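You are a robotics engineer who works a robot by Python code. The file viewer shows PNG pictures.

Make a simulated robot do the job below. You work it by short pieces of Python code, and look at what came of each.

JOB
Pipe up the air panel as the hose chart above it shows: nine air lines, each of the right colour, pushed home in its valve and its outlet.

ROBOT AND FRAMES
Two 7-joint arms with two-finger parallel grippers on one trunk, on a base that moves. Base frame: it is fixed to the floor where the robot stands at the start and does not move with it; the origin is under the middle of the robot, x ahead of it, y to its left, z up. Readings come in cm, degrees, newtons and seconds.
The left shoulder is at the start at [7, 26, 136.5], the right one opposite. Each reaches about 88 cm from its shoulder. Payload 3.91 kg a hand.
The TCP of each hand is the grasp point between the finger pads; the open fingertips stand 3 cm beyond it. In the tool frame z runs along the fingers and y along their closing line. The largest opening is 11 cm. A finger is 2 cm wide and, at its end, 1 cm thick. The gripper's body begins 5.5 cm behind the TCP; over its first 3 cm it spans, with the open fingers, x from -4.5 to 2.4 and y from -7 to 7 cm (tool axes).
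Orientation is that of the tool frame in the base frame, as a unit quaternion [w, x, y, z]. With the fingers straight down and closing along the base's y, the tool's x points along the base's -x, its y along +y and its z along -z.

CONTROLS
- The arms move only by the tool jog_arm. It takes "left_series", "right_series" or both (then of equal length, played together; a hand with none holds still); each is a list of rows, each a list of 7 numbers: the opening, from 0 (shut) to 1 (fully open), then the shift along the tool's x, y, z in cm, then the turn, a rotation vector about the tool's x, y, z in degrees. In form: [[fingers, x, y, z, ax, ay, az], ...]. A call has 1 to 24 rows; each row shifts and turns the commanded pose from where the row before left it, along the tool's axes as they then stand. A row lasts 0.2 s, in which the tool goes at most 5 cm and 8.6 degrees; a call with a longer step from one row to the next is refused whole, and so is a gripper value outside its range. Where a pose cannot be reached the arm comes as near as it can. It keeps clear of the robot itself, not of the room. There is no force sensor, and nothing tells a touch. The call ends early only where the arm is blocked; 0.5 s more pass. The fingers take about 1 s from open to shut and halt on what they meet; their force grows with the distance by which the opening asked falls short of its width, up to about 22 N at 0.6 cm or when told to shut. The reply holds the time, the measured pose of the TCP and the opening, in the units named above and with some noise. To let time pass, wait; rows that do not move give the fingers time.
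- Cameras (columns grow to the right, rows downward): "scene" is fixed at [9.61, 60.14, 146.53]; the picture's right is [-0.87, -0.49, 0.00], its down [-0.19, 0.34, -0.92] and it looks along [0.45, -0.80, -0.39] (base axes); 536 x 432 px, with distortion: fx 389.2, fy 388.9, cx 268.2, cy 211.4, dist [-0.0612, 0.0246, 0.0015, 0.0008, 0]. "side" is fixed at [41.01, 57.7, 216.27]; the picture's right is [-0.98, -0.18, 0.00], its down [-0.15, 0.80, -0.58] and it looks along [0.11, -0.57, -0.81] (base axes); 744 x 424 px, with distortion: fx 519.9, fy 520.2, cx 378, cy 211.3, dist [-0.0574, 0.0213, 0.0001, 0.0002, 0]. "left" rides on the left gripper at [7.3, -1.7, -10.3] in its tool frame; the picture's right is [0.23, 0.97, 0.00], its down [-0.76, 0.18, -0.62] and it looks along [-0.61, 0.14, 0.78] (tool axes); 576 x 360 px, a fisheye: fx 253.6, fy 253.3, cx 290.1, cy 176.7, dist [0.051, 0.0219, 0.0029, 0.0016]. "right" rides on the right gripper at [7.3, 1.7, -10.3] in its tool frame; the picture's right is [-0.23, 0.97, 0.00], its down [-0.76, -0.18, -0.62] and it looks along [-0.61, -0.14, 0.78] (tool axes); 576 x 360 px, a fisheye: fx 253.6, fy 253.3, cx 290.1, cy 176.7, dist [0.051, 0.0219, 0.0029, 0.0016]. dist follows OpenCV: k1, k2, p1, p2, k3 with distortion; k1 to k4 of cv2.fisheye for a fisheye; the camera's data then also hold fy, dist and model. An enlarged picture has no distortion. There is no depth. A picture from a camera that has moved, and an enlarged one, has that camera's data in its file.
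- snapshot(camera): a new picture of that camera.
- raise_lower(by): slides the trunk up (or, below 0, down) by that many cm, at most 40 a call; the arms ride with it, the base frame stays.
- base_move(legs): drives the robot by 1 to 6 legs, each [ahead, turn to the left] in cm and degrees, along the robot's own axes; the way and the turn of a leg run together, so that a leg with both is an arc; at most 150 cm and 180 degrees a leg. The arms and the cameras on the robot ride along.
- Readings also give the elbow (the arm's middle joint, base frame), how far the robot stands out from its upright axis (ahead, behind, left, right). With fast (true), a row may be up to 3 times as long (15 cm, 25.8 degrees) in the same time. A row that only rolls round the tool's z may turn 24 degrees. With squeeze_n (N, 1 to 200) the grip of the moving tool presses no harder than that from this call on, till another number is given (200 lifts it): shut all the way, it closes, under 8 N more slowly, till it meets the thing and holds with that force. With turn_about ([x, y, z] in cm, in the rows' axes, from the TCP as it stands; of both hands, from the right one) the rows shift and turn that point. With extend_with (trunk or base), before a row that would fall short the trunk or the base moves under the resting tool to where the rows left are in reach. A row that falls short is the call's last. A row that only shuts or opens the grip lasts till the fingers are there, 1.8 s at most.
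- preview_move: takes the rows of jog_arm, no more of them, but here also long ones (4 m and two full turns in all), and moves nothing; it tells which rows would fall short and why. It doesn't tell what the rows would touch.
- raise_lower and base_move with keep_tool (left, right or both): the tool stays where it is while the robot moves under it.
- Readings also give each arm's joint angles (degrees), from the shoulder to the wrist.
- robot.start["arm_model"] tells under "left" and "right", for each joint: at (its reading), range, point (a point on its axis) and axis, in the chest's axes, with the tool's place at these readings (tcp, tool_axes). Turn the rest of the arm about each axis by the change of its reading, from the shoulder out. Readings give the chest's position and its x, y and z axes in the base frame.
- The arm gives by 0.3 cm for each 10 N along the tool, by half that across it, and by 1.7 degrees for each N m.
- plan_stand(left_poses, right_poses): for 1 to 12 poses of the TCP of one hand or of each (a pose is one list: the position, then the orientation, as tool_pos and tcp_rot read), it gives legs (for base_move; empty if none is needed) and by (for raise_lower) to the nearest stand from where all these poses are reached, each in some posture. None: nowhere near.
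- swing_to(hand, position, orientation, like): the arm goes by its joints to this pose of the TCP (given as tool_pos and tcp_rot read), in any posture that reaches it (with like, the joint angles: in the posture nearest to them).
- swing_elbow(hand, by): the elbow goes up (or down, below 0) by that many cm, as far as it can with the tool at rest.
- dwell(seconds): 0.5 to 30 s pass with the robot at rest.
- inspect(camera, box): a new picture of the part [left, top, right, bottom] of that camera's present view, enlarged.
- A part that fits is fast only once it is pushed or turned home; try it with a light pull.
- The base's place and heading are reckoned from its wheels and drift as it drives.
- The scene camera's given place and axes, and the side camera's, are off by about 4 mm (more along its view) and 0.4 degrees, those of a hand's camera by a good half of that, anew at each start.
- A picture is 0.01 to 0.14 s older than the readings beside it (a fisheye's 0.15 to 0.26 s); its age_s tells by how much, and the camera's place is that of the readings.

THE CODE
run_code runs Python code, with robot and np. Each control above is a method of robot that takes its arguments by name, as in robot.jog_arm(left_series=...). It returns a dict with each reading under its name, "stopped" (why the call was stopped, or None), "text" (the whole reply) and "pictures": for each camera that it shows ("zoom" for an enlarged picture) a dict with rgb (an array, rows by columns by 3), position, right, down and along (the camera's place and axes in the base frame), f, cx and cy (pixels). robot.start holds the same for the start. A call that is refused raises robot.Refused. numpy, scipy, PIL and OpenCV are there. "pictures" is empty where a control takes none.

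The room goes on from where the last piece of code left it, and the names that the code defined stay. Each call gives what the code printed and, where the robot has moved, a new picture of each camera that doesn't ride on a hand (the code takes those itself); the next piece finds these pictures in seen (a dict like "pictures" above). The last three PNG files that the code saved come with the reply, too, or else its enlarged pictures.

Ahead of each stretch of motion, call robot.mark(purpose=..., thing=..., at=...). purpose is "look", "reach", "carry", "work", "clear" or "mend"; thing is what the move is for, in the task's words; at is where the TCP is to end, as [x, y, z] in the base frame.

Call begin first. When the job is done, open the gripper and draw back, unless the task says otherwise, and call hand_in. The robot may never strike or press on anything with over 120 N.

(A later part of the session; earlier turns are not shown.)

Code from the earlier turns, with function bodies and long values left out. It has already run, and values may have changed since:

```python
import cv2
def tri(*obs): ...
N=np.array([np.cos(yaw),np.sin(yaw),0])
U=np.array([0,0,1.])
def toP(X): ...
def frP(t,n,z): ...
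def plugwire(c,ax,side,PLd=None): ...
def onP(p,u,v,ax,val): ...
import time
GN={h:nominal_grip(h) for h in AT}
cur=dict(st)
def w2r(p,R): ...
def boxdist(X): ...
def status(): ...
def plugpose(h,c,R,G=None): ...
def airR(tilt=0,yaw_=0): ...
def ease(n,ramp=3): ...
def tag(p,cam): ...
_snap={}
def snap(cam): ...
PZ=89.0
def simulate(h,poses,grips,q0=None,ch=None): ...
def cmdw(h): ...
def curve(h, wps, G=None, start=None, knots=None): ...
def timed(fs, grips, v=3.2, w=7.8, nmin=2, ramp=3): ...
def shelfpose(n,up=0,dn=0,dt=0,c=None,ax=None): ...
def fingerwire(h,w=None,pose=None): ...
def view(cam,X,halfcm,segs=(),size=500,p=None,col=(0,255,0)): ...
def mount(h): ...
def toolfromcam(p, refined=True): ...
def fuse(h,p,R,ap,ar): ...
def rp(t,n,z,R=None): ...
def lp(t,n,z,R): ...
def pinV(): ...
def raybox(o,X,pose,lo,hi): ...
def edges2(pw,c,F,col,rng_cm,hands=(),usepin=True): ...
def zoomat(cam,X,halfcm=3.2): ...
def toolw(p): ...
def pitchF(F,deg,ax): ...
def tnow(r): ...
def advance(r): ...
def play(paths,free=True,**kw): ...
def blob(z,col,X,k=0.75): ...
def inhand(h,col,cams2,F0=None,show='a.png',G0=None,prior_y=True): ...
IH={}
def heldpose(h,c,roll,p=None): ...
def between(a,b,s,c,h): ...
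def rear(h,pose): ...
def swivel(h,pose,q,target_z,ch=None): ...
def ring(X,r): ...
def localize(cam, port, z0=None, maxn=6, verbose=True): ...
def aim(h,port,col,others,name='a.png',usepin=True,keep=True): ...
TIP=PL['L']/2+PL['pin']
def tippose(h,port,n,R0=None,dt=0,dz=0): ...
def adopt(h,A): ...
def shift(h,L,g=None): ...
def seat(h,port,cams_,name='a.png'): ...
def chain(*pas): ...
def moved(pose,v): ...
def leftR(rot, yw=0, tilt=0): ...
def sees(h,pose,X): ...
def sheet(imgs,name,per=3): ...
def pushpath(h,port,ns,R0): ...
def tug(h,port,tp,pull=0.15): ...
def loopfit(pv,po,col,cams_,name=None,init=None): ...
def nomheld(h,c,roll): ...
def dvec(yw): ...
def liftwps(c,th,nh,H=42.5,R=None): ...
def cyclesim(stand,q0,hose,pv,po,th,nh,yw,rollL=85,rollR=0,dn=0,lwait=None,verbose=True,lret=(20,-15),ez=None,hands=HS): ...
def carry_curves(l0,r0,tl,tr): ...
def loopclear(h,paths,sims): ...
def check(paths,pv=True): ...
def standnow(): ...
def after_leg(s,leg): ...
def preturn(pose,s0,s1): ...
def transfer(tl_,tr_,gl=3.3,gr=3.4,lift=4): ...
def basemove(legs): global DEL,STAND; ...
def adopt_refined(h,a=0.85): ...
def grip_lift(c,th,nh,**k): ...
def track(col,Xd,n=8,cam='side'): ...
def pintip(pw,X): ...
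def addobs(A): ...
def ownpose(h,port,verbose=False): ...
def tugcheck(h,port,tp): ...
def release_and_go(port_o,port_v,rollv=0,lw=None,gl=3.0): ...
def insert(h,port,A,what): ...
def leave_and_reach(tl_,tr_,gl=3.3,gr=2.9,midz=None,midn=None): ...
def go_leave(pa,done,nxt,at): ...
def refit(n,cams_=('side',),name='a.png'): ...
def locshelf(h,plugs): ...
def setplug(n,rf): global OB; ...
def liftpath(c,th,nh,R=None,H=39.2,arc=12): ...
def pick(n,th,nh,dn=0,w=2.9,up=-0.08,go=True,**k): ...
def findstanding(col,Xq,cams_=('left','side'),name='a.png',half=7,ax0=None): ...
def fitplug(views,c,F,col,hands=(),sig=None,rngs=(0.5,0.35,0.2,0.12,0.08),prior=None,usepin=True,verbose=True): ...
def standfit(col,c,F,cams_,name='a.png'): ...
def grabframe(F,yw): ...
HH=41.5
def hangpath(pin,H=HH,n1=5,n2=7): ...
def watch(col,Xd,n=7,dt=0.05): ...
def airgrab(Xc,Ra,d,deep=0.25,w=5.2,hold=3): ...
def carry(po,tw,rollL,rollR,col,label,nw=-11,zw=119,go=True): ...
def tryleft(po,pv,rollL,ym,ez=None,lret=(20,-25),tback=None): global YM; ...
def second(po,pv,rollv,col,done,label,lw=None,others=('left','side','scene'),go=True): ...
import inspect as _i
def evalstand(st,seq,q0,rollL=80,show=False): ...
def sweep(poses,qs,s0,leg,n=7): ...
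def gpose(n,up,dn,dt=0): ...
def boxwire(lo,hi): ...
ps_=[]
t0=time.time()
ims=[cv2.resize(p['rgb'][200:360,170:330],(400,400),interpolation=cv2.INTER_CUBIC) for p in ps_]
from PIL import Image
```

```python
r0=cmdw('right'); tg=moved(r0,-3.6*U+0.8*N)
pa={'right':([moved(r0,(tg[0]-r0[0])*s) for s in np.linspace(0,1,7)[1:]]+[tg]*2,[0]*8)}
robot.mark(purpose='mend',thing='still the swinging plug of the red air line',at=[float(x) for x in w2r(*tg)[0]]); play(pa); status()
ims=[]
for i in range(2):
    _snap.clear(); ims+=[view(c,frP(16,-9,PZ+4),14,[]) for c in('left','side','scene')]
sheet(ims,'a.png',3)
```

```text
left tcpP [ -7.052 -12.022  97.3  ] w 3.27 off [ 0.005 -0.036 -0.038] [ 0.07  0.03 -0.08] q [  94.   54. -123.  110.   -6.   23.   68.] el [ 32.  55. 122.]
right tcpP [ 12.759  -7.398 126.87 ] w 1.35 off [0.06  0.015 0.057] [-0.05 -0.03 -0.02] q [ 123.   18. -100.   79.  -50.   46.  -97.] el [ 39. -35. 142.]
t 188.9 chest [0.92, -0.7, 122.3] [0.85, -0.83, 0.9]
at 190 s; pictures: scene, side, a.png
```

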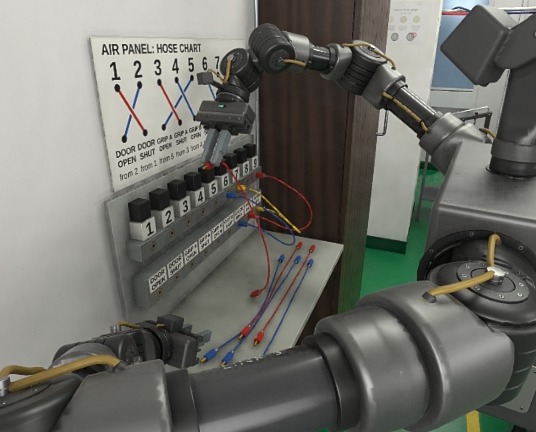

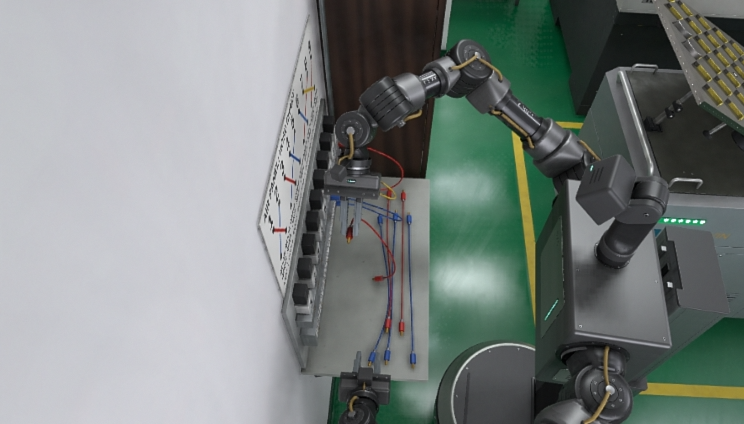

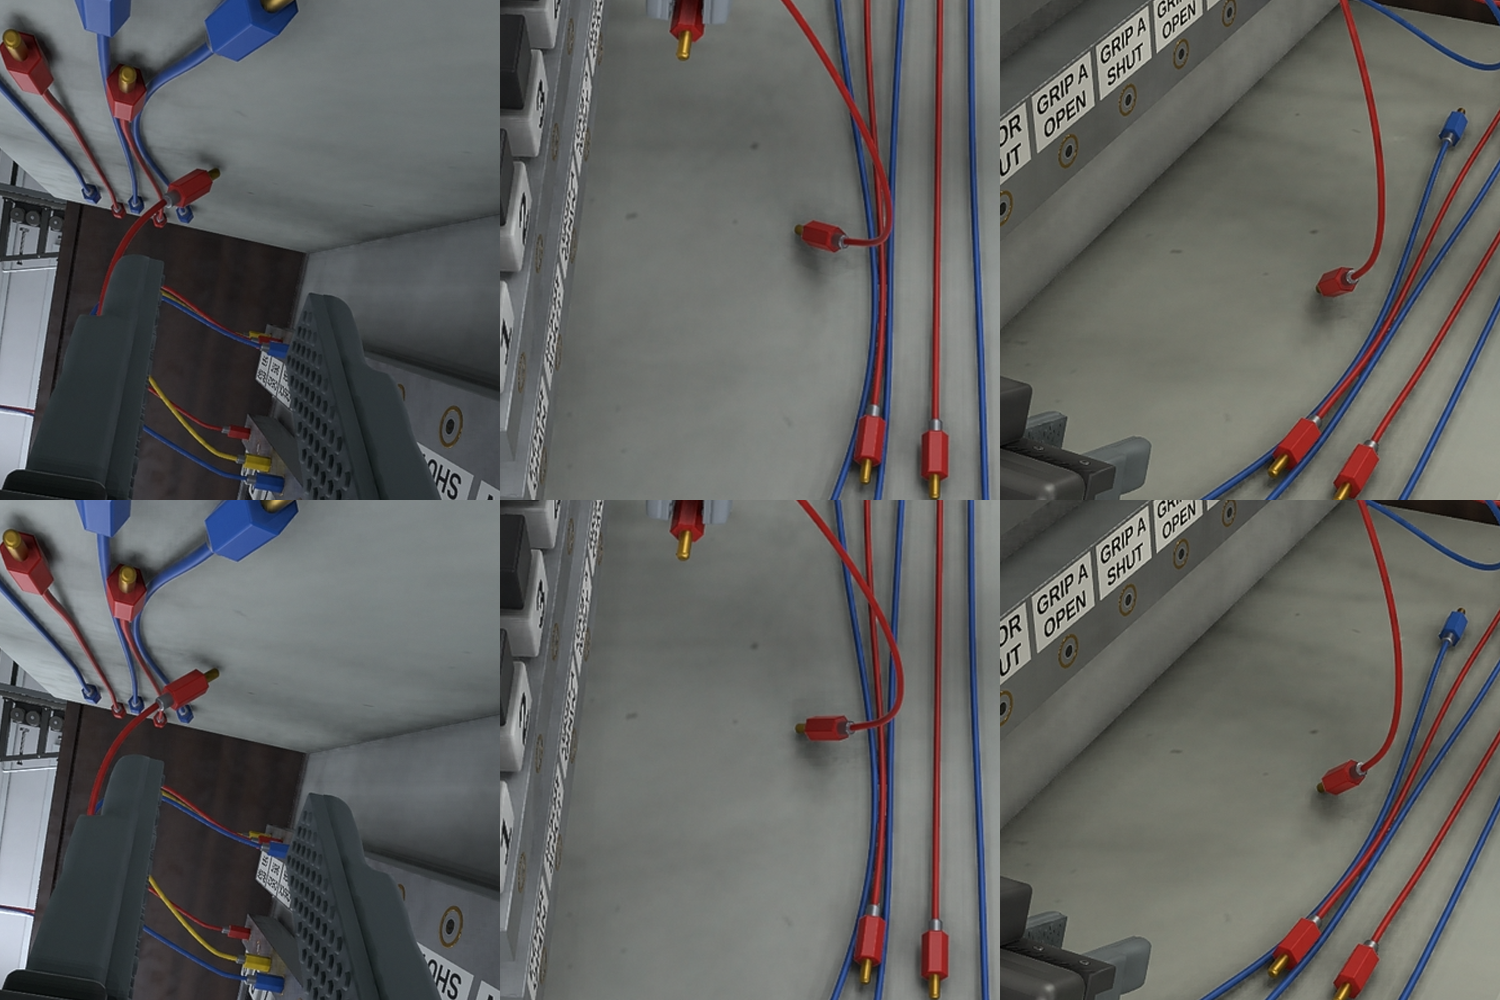

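```python
_snap.clear(); Xq=frP(16.5,-12,PZ+1.0)
zs=[zoomat(c,Xq,5) for c in('left','side','scene')]
sheet([view(None,Xq,5,[],p=z) for z in zs],'b.png',3)
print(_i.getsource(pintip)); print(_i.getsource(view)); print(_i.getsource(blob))
c,F=findstanding('r',Xq,('left','side','scene'),half=5); print(toP(c+TIP*F[:,0]))
```

```text
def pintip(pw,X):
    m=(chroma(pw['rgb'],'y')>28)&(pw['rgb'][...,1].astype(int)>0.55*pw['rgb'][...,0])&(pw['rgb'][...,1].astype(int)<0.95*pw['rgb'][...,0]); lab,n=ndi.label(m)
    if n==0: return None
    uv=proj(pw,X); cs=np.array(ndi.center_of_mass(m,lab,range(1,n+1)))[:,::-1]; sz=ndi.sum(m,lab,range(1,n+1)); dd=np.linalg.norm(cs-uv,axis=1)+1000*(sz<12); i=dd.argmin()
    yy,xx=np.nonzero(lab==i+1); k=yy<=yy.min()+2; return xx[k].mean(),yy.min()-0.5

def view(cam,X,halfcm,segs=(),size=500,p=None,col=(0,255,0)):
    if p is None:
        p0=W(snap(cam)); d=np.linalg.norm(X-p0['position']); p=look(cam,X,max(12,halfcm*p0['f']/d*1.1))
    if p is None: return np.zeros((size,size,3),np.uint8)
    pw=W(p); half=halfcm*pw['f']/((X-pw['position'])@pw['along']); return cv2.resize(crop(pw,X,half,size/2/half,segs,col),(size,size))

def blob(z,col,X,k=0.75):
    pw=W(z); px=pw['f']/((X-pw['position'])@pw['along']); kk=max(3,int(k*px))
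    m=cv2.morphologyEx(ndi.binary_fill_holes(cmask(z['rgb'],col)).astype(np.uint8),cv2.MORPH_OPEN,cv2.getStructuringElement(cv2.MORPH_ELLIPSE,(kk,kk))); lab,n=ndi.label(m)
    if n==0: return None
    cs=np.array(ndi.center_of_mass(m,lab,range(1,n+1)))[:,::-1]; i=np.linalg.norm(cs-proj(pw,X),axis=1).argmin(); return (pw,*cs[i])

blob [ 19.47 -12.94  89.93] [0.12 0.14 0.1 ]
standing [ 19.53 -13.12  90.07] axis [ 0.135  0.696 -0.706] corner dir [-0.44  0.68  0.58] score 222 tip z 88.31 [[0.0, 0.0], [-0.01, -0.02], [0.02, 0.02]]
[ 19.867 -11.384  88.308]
at 192 s; pictures: b.png, a.png
```

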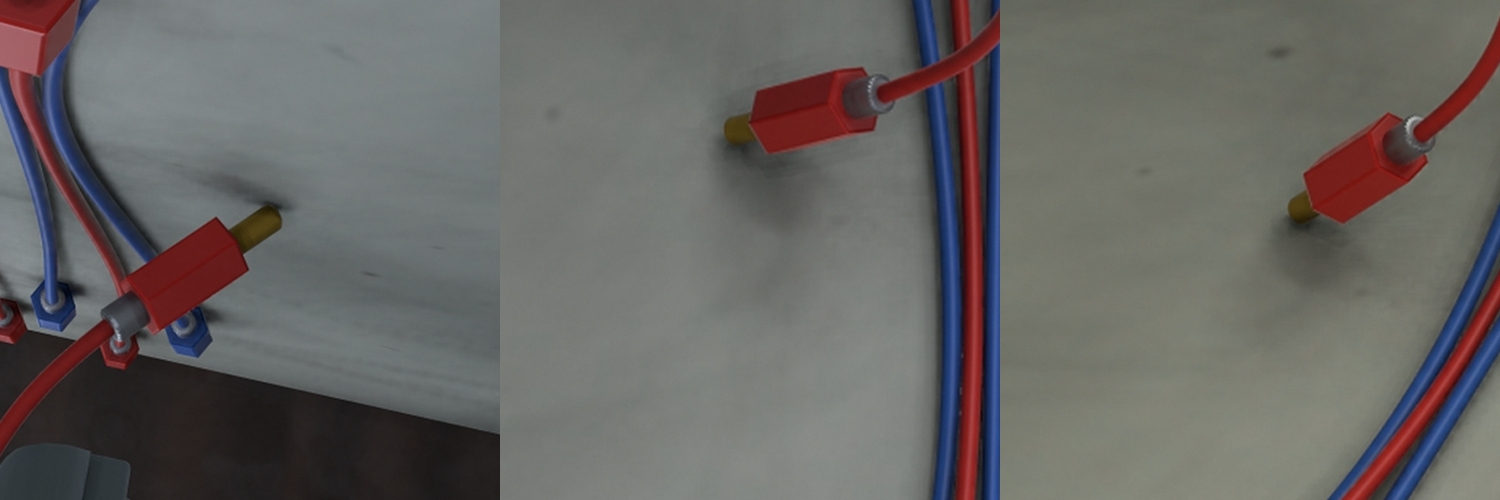

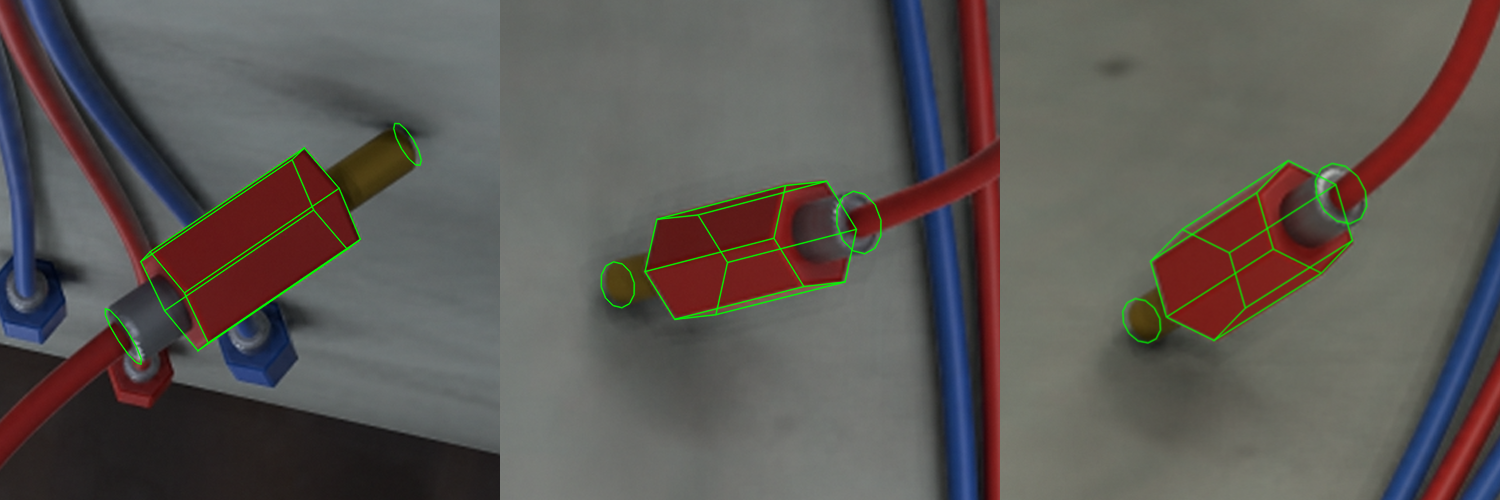

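```python
pin=c+TIP*F[:,0]; tp_,np_,_=toP(pin); r0=cmdw('right'); c0=r0[0]+r0[1]@GN['right'][0]; a0=toP(c0); a1=np.array([tp_-6.15,np_+0.3,PZ+39.6]); rp_=[]
n1=9
for i in range(1,n1+1):
    s=i/n1; sl=min(1,s/0.7); sl=sl*sl*(3-2*sl); sv=s*s*(3-2*s)*0.6+0.4*s
    rp_.append(plugpose('right',frP(a0[0]+(a1[0]-a0[0])*sl,a0[1]+(a1[1]-a0[1])*sl,a0[2]+(a1[2]-a0[2])*sv),r0[1]))
for s in np.linspace(0,1,8)[1:]: rp_.append(plugpose('right',frP(a1[0],a1[1],a1[2]+(HH-39.6)*s**1.1),r0[1]))
Xd=np.r_[pin[:2],PZ+HH-38.7]; yw=0; d=dvec(yw); Ra=airR(0,yw)
fl=curve('left',[plugpose('left',Xd-3.4*d,Ra)]); lp_=[fl(s) for s in ease(len(rp_),3)]
pa={'left':(lp_,list(np.minimum(np.linspace(3.3,12,len(rp_)),5.2)/11)),'right':(rp_,[0]*len(rp_))}
print(HH,np.round(np.array(pa['left'][1])*11,2))
if check(pa):
    robot.mark(purpose='reach',thing='second plug of the red air line',at=[float(x) for x in w2r(*plugpose('left',Xd,Ra))[0]]); play(pa); status()
    out,ps_=watch('r',Xd,n=9); sheet([view(None,Xd,6,plugwire(Xd,-U,N),p=p) for p in ps_[:6]],'a.png',3)
```

```text
41.5 [3.3  3.88 4.46 5.04 5.2  5.2  5.2  5.2  5.2  5.2  5.2  5.2  5.2  5.2  5.2  5.2 ]
rows 16
left err 0.00 margin 24 q_end [  95.   15. -119.   97.  -20.    3.   89.] el [ 45.  33. 124.] {'Hshelf': (2.51, 15), 'Hlowrail': (5.73, 15), 'Huprail': (5.56, 15), 'Auprail': (5.86, 15)}
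right err 0.00 margin 30 q_end [129.  23. -99.  82. -54.  51. -95.] el [ 36. -38. 145.] {'Hwall': (5.66, 0)}
arm-arm 18.0 at 15
preview: every row is in reach
left tcpP [ 15.008 -11.356  93.46 ] w 5.18 off [ 0.004 -0.015 -0.053] [-0.12  0.08  0.04] q [  94.   16. -118.   97.  -20.    3.   88.] el [ 45.  33. 124.]
right tcpP [ 15.347 -11.065 132.9  ] w 1.35 off [-0.045  0.007  0.14 ] [-0.07 -0.01  0.1 ] q [130.  23. -99.  82. -53.  51. -95.] el [ 36. -38. 145.]
t 195.3 chest [1.1, -0.81, 122.49] [0.85, -0.83, 0.9]
pin t [20.4 21.3 21.6 21.  20.3 19.8 20.  20.4 20.8] n [-11.8 -11.7 -11.4 -11.1 -11.1 -11.3 -11.6 -11.7 -11.6]
at 197 s; pictures: scene, side, a.png
```

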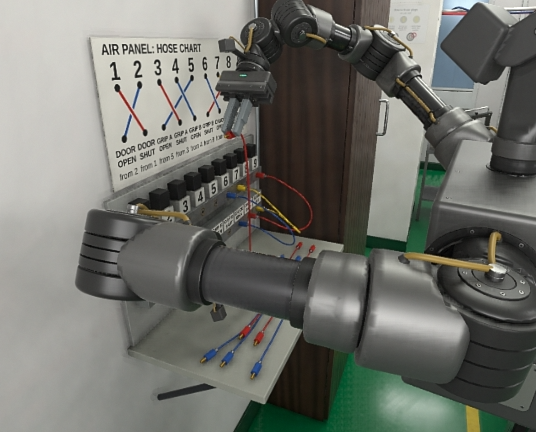

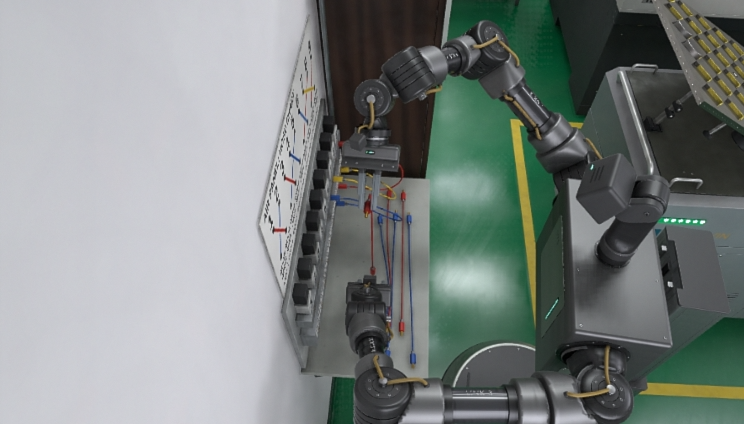

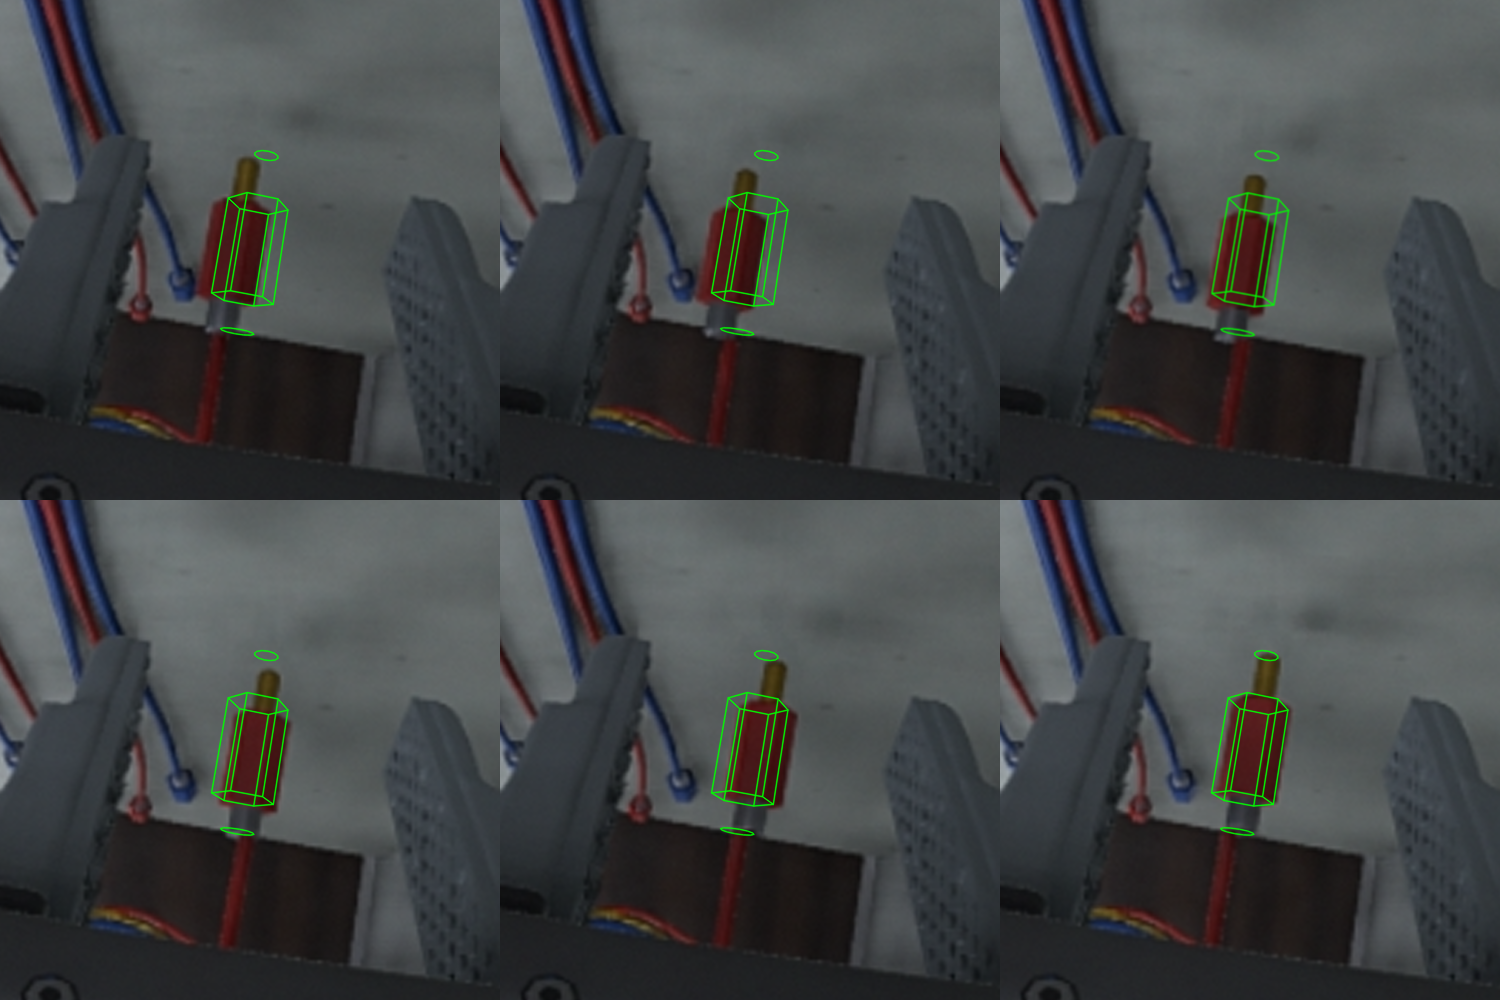

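```python
def hangcentre(col,Xd,n=8,show='a.png'):
    L=[];S=[];ims=[]
    for i in range(n):
        _snap.clear(); p=snap('left'); b=blob(p,col,Xd,0.7)
        if b: L.append(b)
        z=zoomat('side',Xd,4); b=blob(z,col,Xd,0.7) if z is not None else None
        if b: S.append(b)
        if i<3: ims.append(view(None,Xd,4,plugwire(Xd,-U,N),p=z))
    def mid(B):
        uv=np.array([b[1:] for b in B]); return (B[0][0],*((uv.max(0)+uv.min(0))/4+uv.mean(0)/2))
    X,e=tri(mid(L),mid(S)); print('centre',toP(X).round(2),'vs',toP(Xd).round(2),e.round(2))
    print('left',np.array([onP(*b,2,X[2])[:2] for b in L]).round(1).T.tolist()); print('side',np.array([onP(*b,2,X[2])[:2] for b in S]).round(1).T.tolist())
    sheet(ims,show,3); return X
Xc=hangcentre('r',Xd)
```

```text
centre [ 20.01 -11.37  91.56] vs [ 19.87 -11.38  91.54] [0. 0.]
left [[20.0, 20.0, 20.0, 20.1, 20.0, 20.0, 20.0, 20.0], [-11.4, -11.4, -11.4, -11.4, -11.4, -11.4, -11.4, -11.4]]
side [[20.0, 20.0, 20.0, 20.0, 20.0, 20.0, 20.0, 20.0], [-11.4, -11.4, -11.4, -11.4, -11.4, -11.4, -11.4, -11.4]]
at 197 s; pictures: a.png
```

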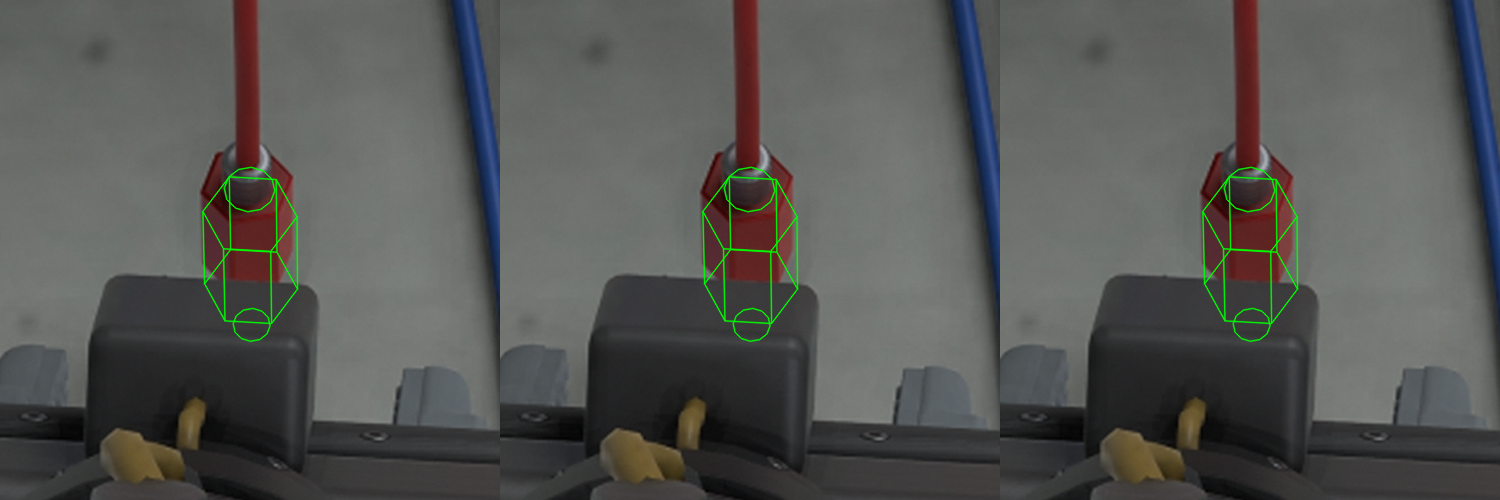

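```python
Xc=frP(20.6,-11.4,91.62)
airgrab(Xc,Ra,d); status()
IH['left']=inhand('left','r',[]); IH['right']=inhand('right','r',['scene','side'],show='b.png')
```

```text
left tcpP [ 19.311 -11.356  93.54 ] w 1.31 off [-0.052 -0.004 -0.055] [ 0.01 -0.15 -0.02] q [  96.    9. -118.   92.  -21.    4.   92.] el [ 45.  29. 124.]
right tcpP [ 15.352 -11.106 132.86 ] w 1.35 off [-0.034 -0.029  0.085] [-0.06 -0.01  0.08] q [ 131.   22. -100.   81.  -53.   53.  -95.] el [ 36. -38. 145.]
t 200.7 chest [1.01, -0.7, 121.61] [0.85, -0.83, 0.9]
fit n [46] med 0.11 sd [0.034 0.116 0.046] [2.  0.8 1. ] shifts [[-0.0, 0.0]] dil [[-0.01, -0.009]]
left in tool [ 0.639 -0.016  2.341] axis [0.672 0.006 0.74 ] a 47.8 yaw 0.4 roll 44.0
fit n [41, 47, 44] med 0.17 sd [0.009 0.012 0.045] [1.1 0.2 0.2] shifts [[0.0, 0.0], [0.02, 0.06], [0.06, 0.05]] dil [[0.002, -0.01], [-0.01, -0.01], [-0.015, -0.018]]
right in tool [-0.448 -0.022  2.817] axis [ 0.772 -0.013  0.635] a 39.4 yaw -0.8 roll 1.0
at 201 s; pictures: scene, side, a.png, b.png
```

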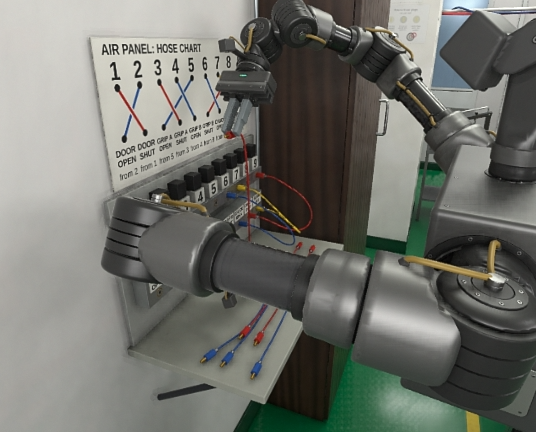

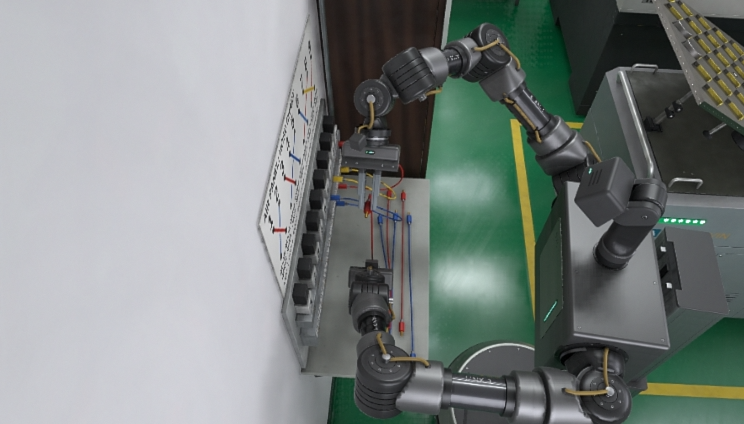

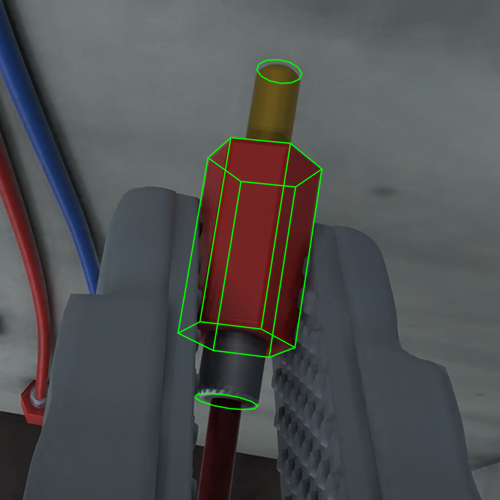

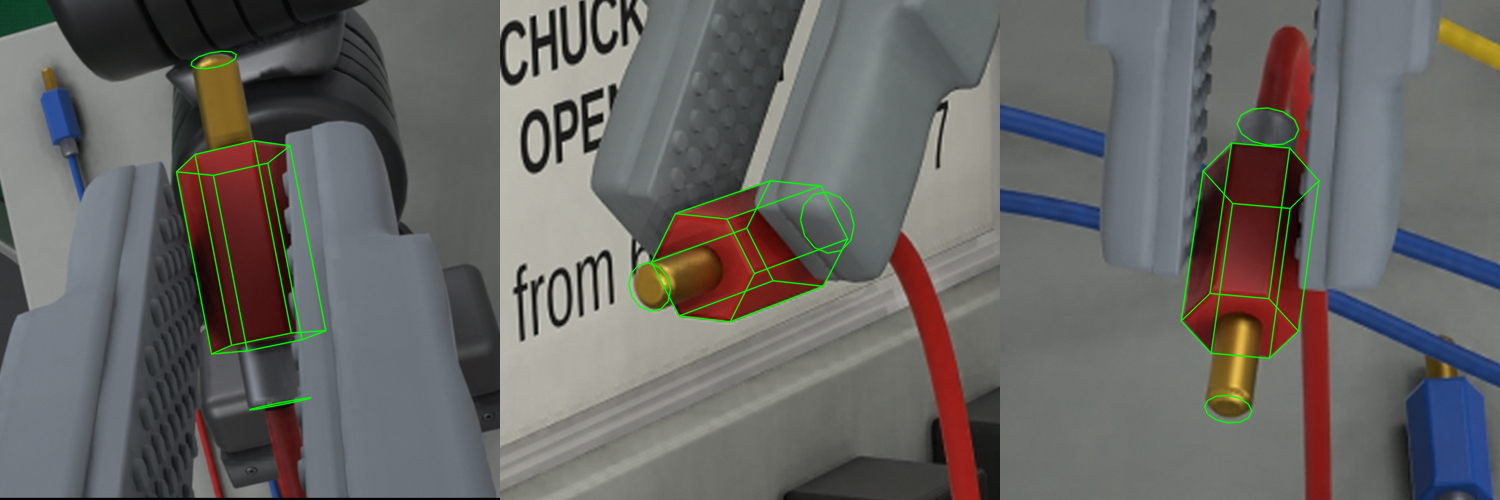

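```python
for rl,ym in[(85,-38),(80,-25),(75,-25),(85,-15)]: tryleft('o6','v8',rl,ym,lret=(20,-32))
YM=-25
A=carry('o6',39,85,0,'r','red air line to GRIP B SHUT',go=False)
```

```text
85 -38 None e0.0 m17 j6 56 pre [  80.   -6. -126.   85.   38.  -56.  -10.] [ 44.  19. 114.] end [  92.   20. -127.  108.   22.  -17.    9.] {}
80 -25 None e0.0 m11 j6 60 pre [  88.   -9. -130.   87.   26.  -60.    6.] [ 45.  18. 118.] end [  97.   16. -136.  108.   30.  -18.   12.] {}
75 -25 None e0.0 m10 j6 60 pre [  91.   -9. -129.   88.   13.  -60.   13.] [ 45.  17. 121.] end [  97.   16. -137.  108.   31.  -18.   12.] {}
85 -15 None e0.0 m6 j6 61 pre [  89.  -11. -136.   85.   34.  -61.    8.] [ 44.  16. 119.] end [  98.   15. -138.  108.   32.  -18.   13.] {}
rows 21
left err 0.00 margin 13 q_end [  85.   -9. -131.   85.   37.  -59.   -1.] el [ 45.  18. 116.] {'Hshelf': (2.72, 0), 'Hlowrail': (3.56, 20), 'Huprail': (5.75, 0)}
right err 0.00 margin 10 q_end [ 134.   46. -106.  121.  -74.   -3.  -20.] el [ 30. -51. 141.] {}
arm-arm 15.3 at 0
  loops left {'v6o7': (2.9, 20, 0)}
preview: every row is in reach
(array([245., 110.]), False, 38)
ends apart max 36.9
at 201 s; pictures: scene, side
```

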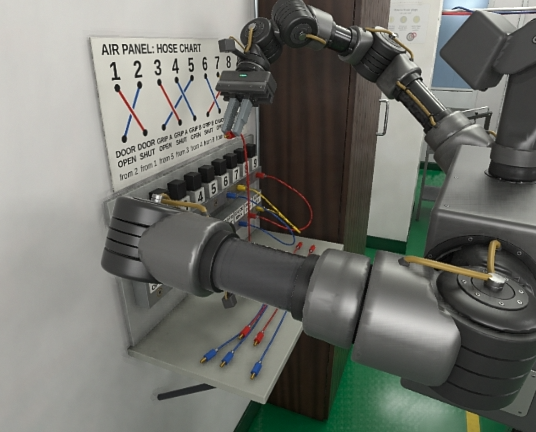

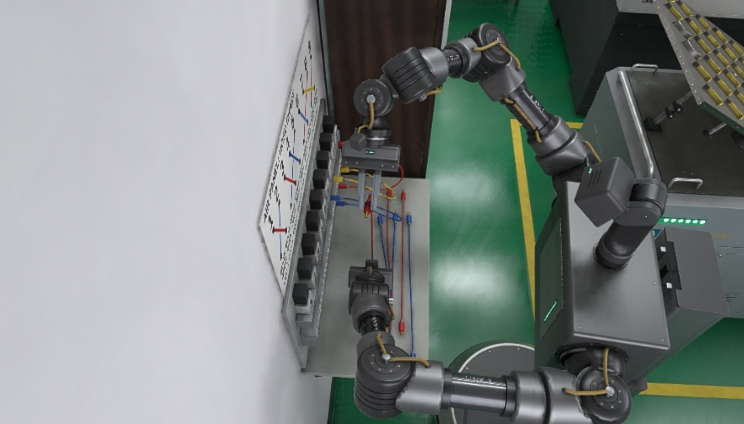

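```python
YM=-38
A=carry('o6',38,85,0,'r','red air line to GRIP B SHUT',nw=-10.5,zw=118.5)
```

```text
rows 23
left err 0.00 margin 17 q_end [  80.   -6. -126.   85.   38.  -56.  -10.] el [ 44.  19. 114.] {'Hshelf': (2.7, 0), 'Hlowrail': (3.56, 22), 'Huprail': (5.69, 0), 'Auprail': (5.99, 0)}
right err 0.00 margin 10 q_end [ 133.   44. -106.  121.  -74.   -4.  -18.] el [ 30. -51. 141.] {}
arm-arm 15.3 at 0
  loops left {'v6o7': (2.9, 22, 0)}
preview: every row is in reach
(array([251., 111.]), False, 37)
ends apart max 36.9
left tcpP [29.849 -6.508 99.24 ] w 1.31 off [-0.024 -0.032  0.03 ] [-0.15  0.04  0.11] q [  78.   -5. -122.   85.   39.  -54.  -14.] el [ 44.  20. 112.]
right tcpP [ 37.933 -11.926 120.9  ] w 1.35 off [-0.049  0.012 -0.042] [-0.08 -0.01 -0.1 ] q [ 135.   43. -108.  121.  -72.   -3.  -18.] el [ 30. -50. 142.]
t 206.0 chest [1.01, -0.71, 121.58] [0.85, -0.83, 0.9]
left ['o6', 'v5', 'v8'] corr [-0.09  0.03  0.13 -0.01  0.04 -0.06] res 0.3
right ['o4', 'o5', 'o6', 'v4', 'v5'] corr [ 0.07 -0.01  0.02 -0.02  0.03 -0.03] res 0.4
side [] corr [0. 0. 0. 0. 0. 0.] res None
fit n [47, 47, 60] med 0.11 sd [0.008 0.012 0.007] [1.5 0.2 0.2] shifts [[0.0, -0.0], [0.0, -0.0], [0.05, 0.01]] dil [[-0.008, -0.009], [-0.012, -0.014], [-0.014, -0.018]]
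tip off (t,n,z) [ 0.012 -1.729  0.041] axis deg (t,z) [ 0.28 -0.54] tool-cmd [0.04 0.1  0.05] G [ 0.646 -0.012  2.316]
at 206 s; pictures: scene, side, a.png, b.png
```

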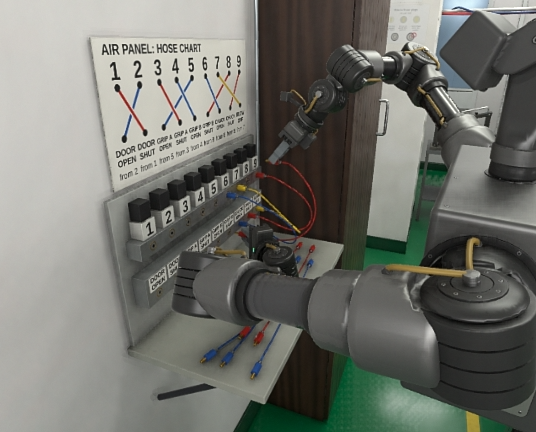

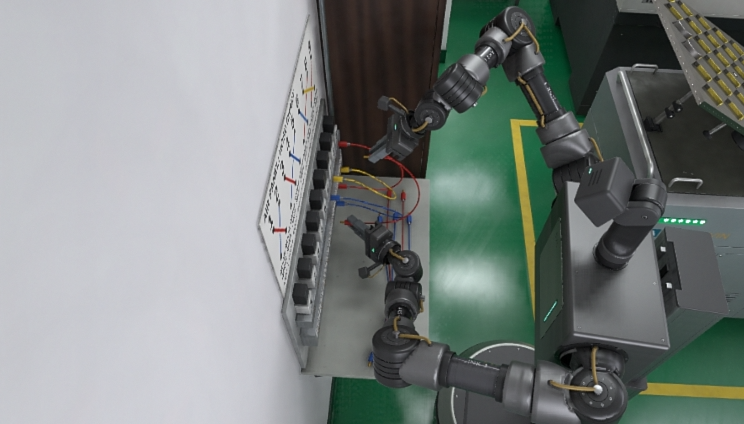

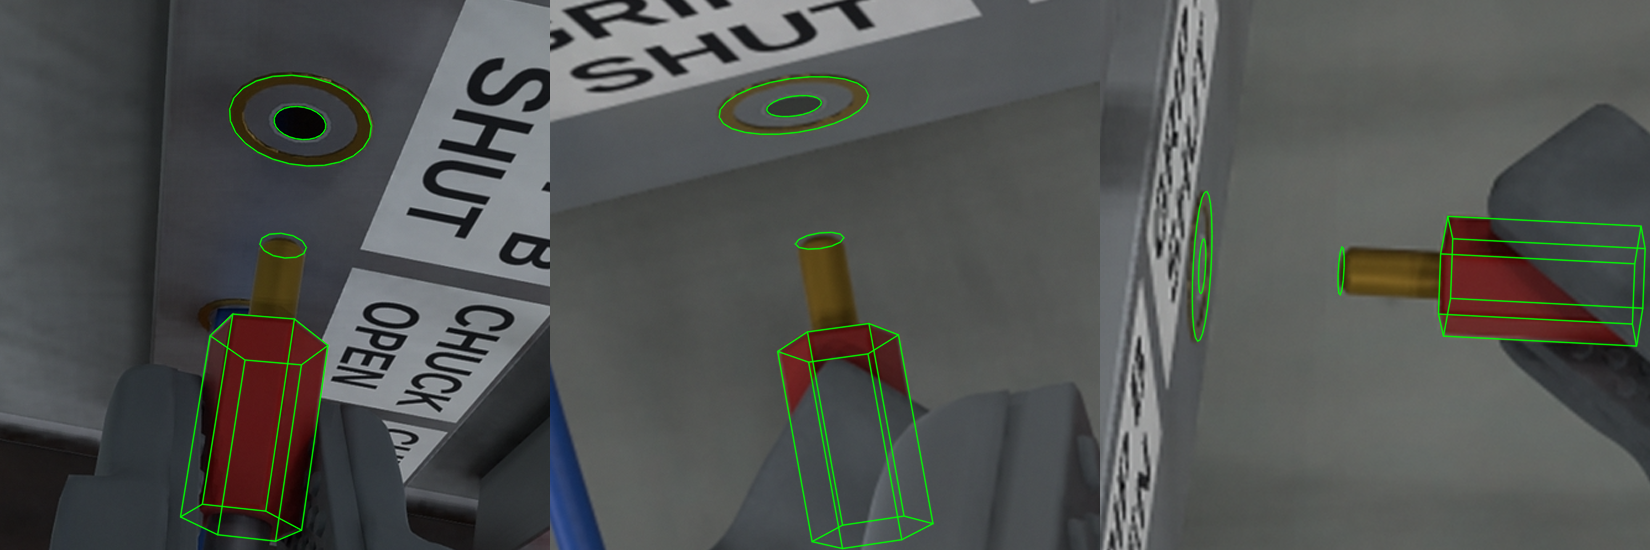

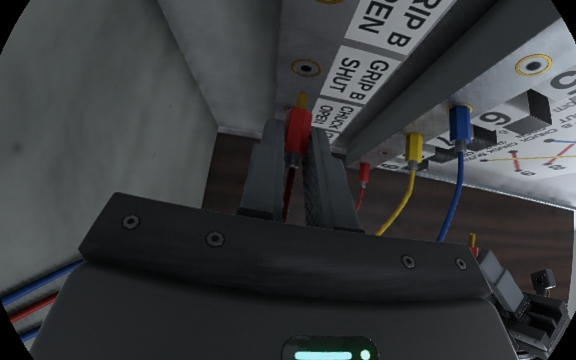

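```python
addobs(A); tp=insert('left','o6',A,'push the red plug into GRIP B SHUT')
```

```text
at mouth [-0.018 -0.352 -0.037] ['o5', 'o6', 'v5', 'v8']
left ['o5', 'v5', 'v8'] corr [ 0.   -0.    0.05 -0.01  0.04 -0.06] res 0.5
tool-cmd [ 0.01 -0.79  0.  ] rot [ 0.39 -0.08 -0.29] plug centre by hand [ 0.16 -1.15 -0.01]
at 209 s; pictures: scene, side, a.png
```

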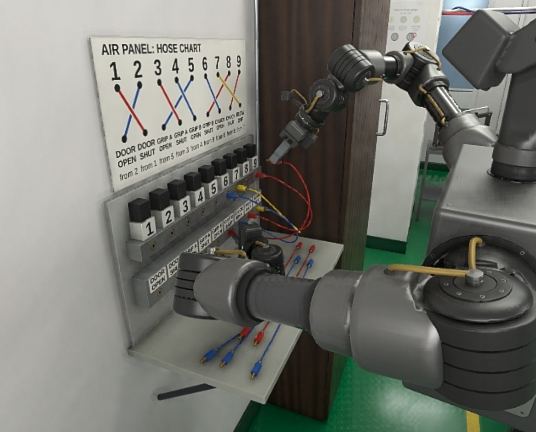

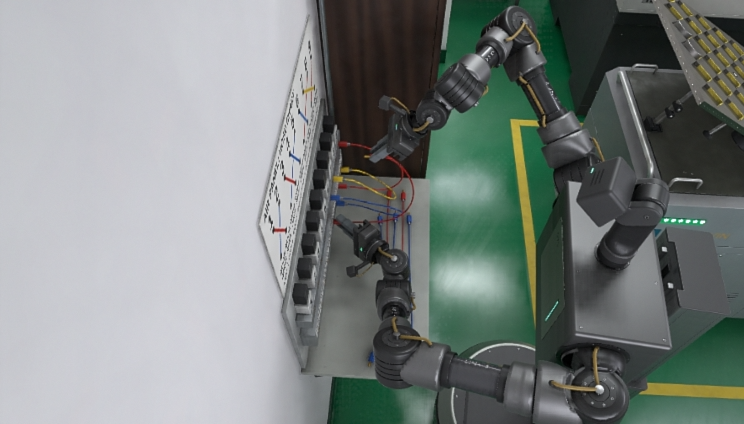

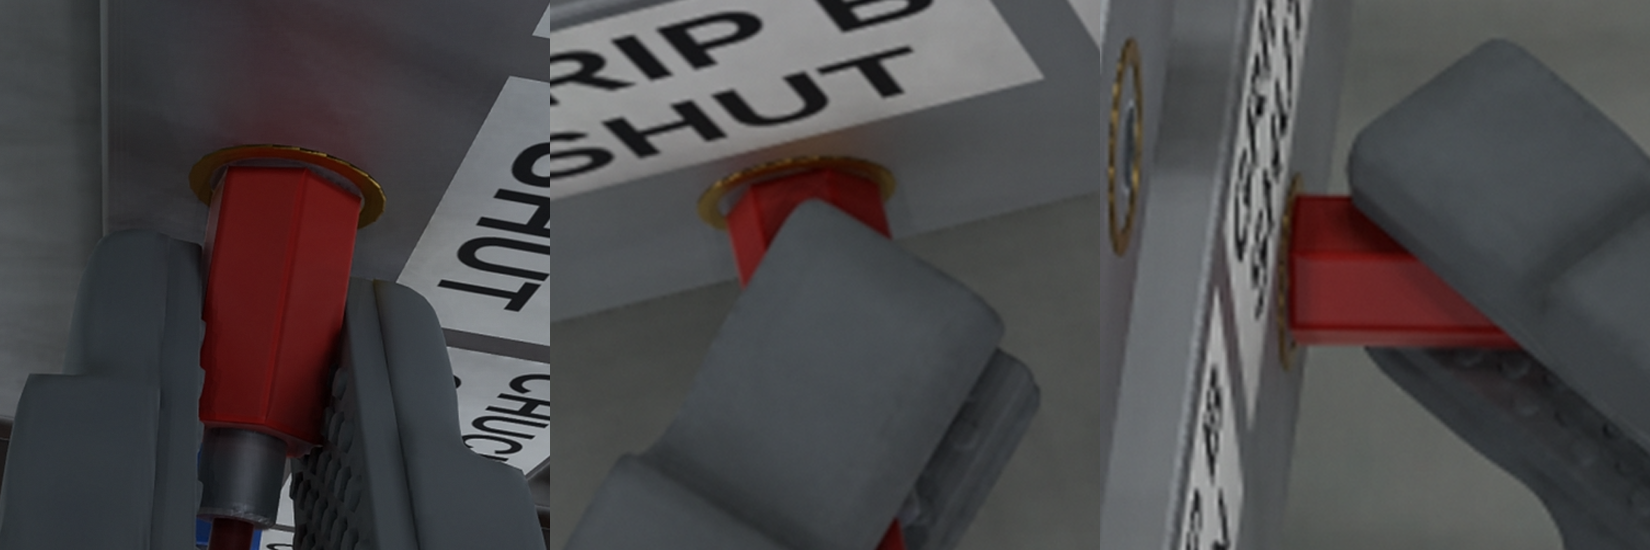

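```python
if tugcheck('left','o6',tp):
    A=second('o6','v8',0,'r','red plug in GRIP B SHUT','red air line to valve 8',lw=lp(20,-12,100,leftR(20,-32)))
```

```text
pull 0.14 cm; plug at -1.15 -> -1.16
rows 14
left err 0.00 margin 18 q_end [  90.   21. -124.  110.   20.  -18.    6.] el [ 44.  37. 120.] {'Hshelf': (5.63, 1), 'Hlowrail': (0.55, 1), 'Hwall': (4.05, 1)}
right err 0.00 margin 12 q_end [ 122.   47. -114.  110.  -61.  -12.  -35.] el [ 33. -52. 135.] {'Huprail': (3.04, 13), 'Hvalves': (3.63, 13), 'Acab': (3.17, 13)}
arm-arm 15.3 at 0
  loops left {'v6o7': (4.0, 1, 0)}
preview: every row is in reach
(array([403.,  85.]), False, 40)
left tcpP [ 17.912 -12.563 100.93 ] w 2.99 off [0.097 0.168 0.14 ] [ 0.05 -0.17  0.05] q [  91.   21. -125.  110.   21.  -18.    7.] el [ 44.  37. 120.]
right tcpP [ 43.502  -5.624 112.75 ] w 1.35 off [0.092 0.084 0.156] [ 0.   -0.01  0.07] q [ 122.   48. -113.  109.  -61.  -12.  -35.] el [ 33. -53. 135.]
t 214.9 chest [0.99, -0.94, 121.54] [0.85, -0.83, 0.9]
right ['v4', 'v5', 'v8'] corr [-0.06 -0.15 -0.17  0.04 -0.06  0.01] res 0.2
left ['o4', 'v4', 'v5', 'v8'] corr [ 0.17  0.01  0.08 -0.14  0.06  0.02] res 1.0
side [] corr [0. 0. 0. 0. 0. 0.] res None
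scene ['v8'] corr [-0.01 -0.01 -0.    0.   -0.   -0.  ] res 0.0
fit n [37, 71, 36, 39] med 0.24 sd [0.007 0.013 0.01 ] [1.7 0.2 0.4] shifts [[-0.0, -0.0], [0.03, 0.03], [0.11, 0.08], [0.05, 0.06]] dil [[-0.011, -0.007], [-0.005, -0.016], [-0.009, -0.021], [-0.003, -0.015]]
tip off (t,n,z) [ 0.145 -1.619  0.001] axis deg (t,z) [-0.34  0.01] tool-cmd [ 0.13  0.17 -0.01] G [-0.512 -0.031  2.838]
at 215 s; pictures: scene, side, a.png, b.png
```

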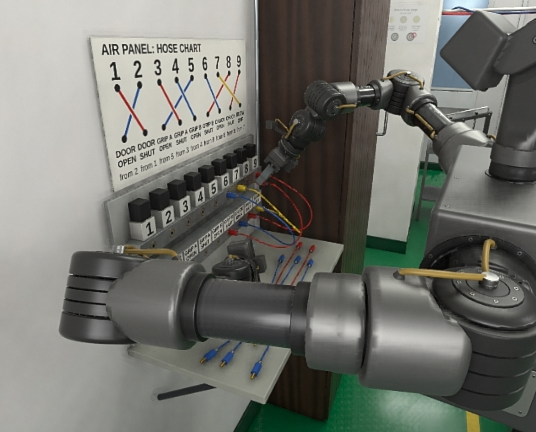

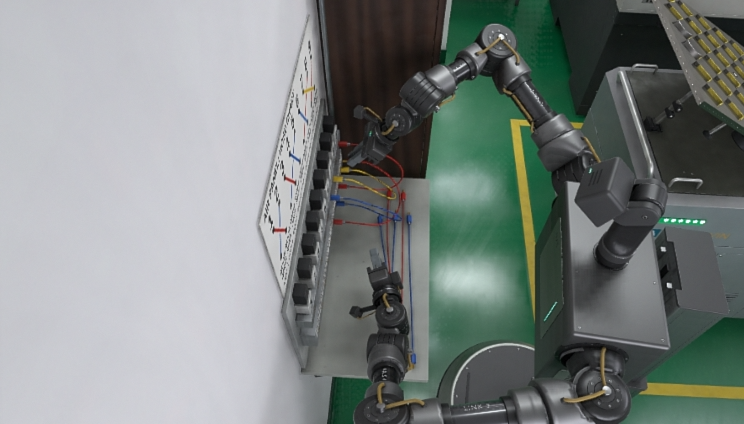

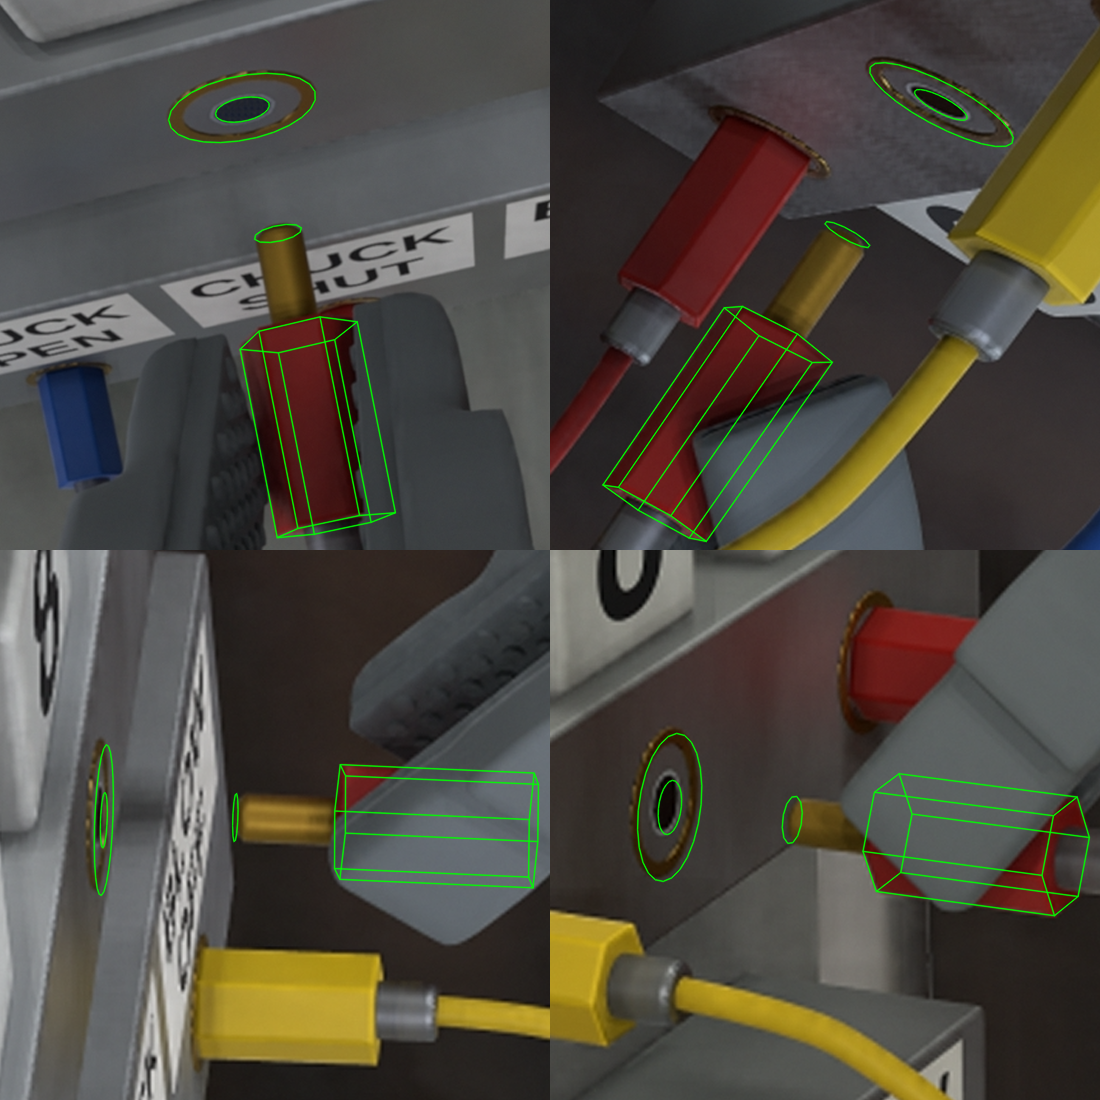

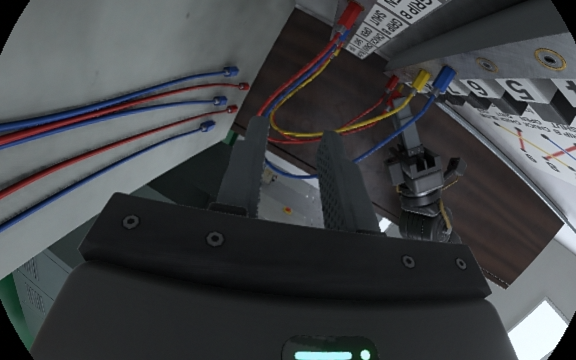

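```python
pp=pushpath('right','v8',[-1.55,-0.9,-0.35,0.35,1.1,1.5],cmdw('right')[1]); check(pp,pv=False)
s=simulate('right',*pp['right']); cl=min((boxdist(o['A'][:,:3])['cab']-o['A'][:,3]).min() for o in s); print(cl)
if cl>1.2:
    addobs(A); tp=insert('right','v8',A,'push the red plug into valve 8')
```

```text
rows 6
left err 0.00 margin 22 q_end [  91.   21. -125.  110.   21.  -18.    7.] el [ 44.  37. 120.] {}
right err 0.00 margin 23 q_end [ 120.   44. -113.  102.  -59.  -11.  -38.] el [ 34. -51. 135.] {'Hlowrail': (5.45, 5), 'Huprail': (-0.3, 5), 'Hvalves': (1.22, 5), 'Hwall': (3.2, 5), 'Acab': (2.57, 5)}
arm-arm 20.7 at 0
2.5703356664664625
at mouth [-0.15  -0.54  -0.119] ['o5', 'v4', 'v8']
too far off, stop
at 216 s; pictures: scene, side, 1130_zoom.png, 1131_zoom.png, 1132_zoom.png
```

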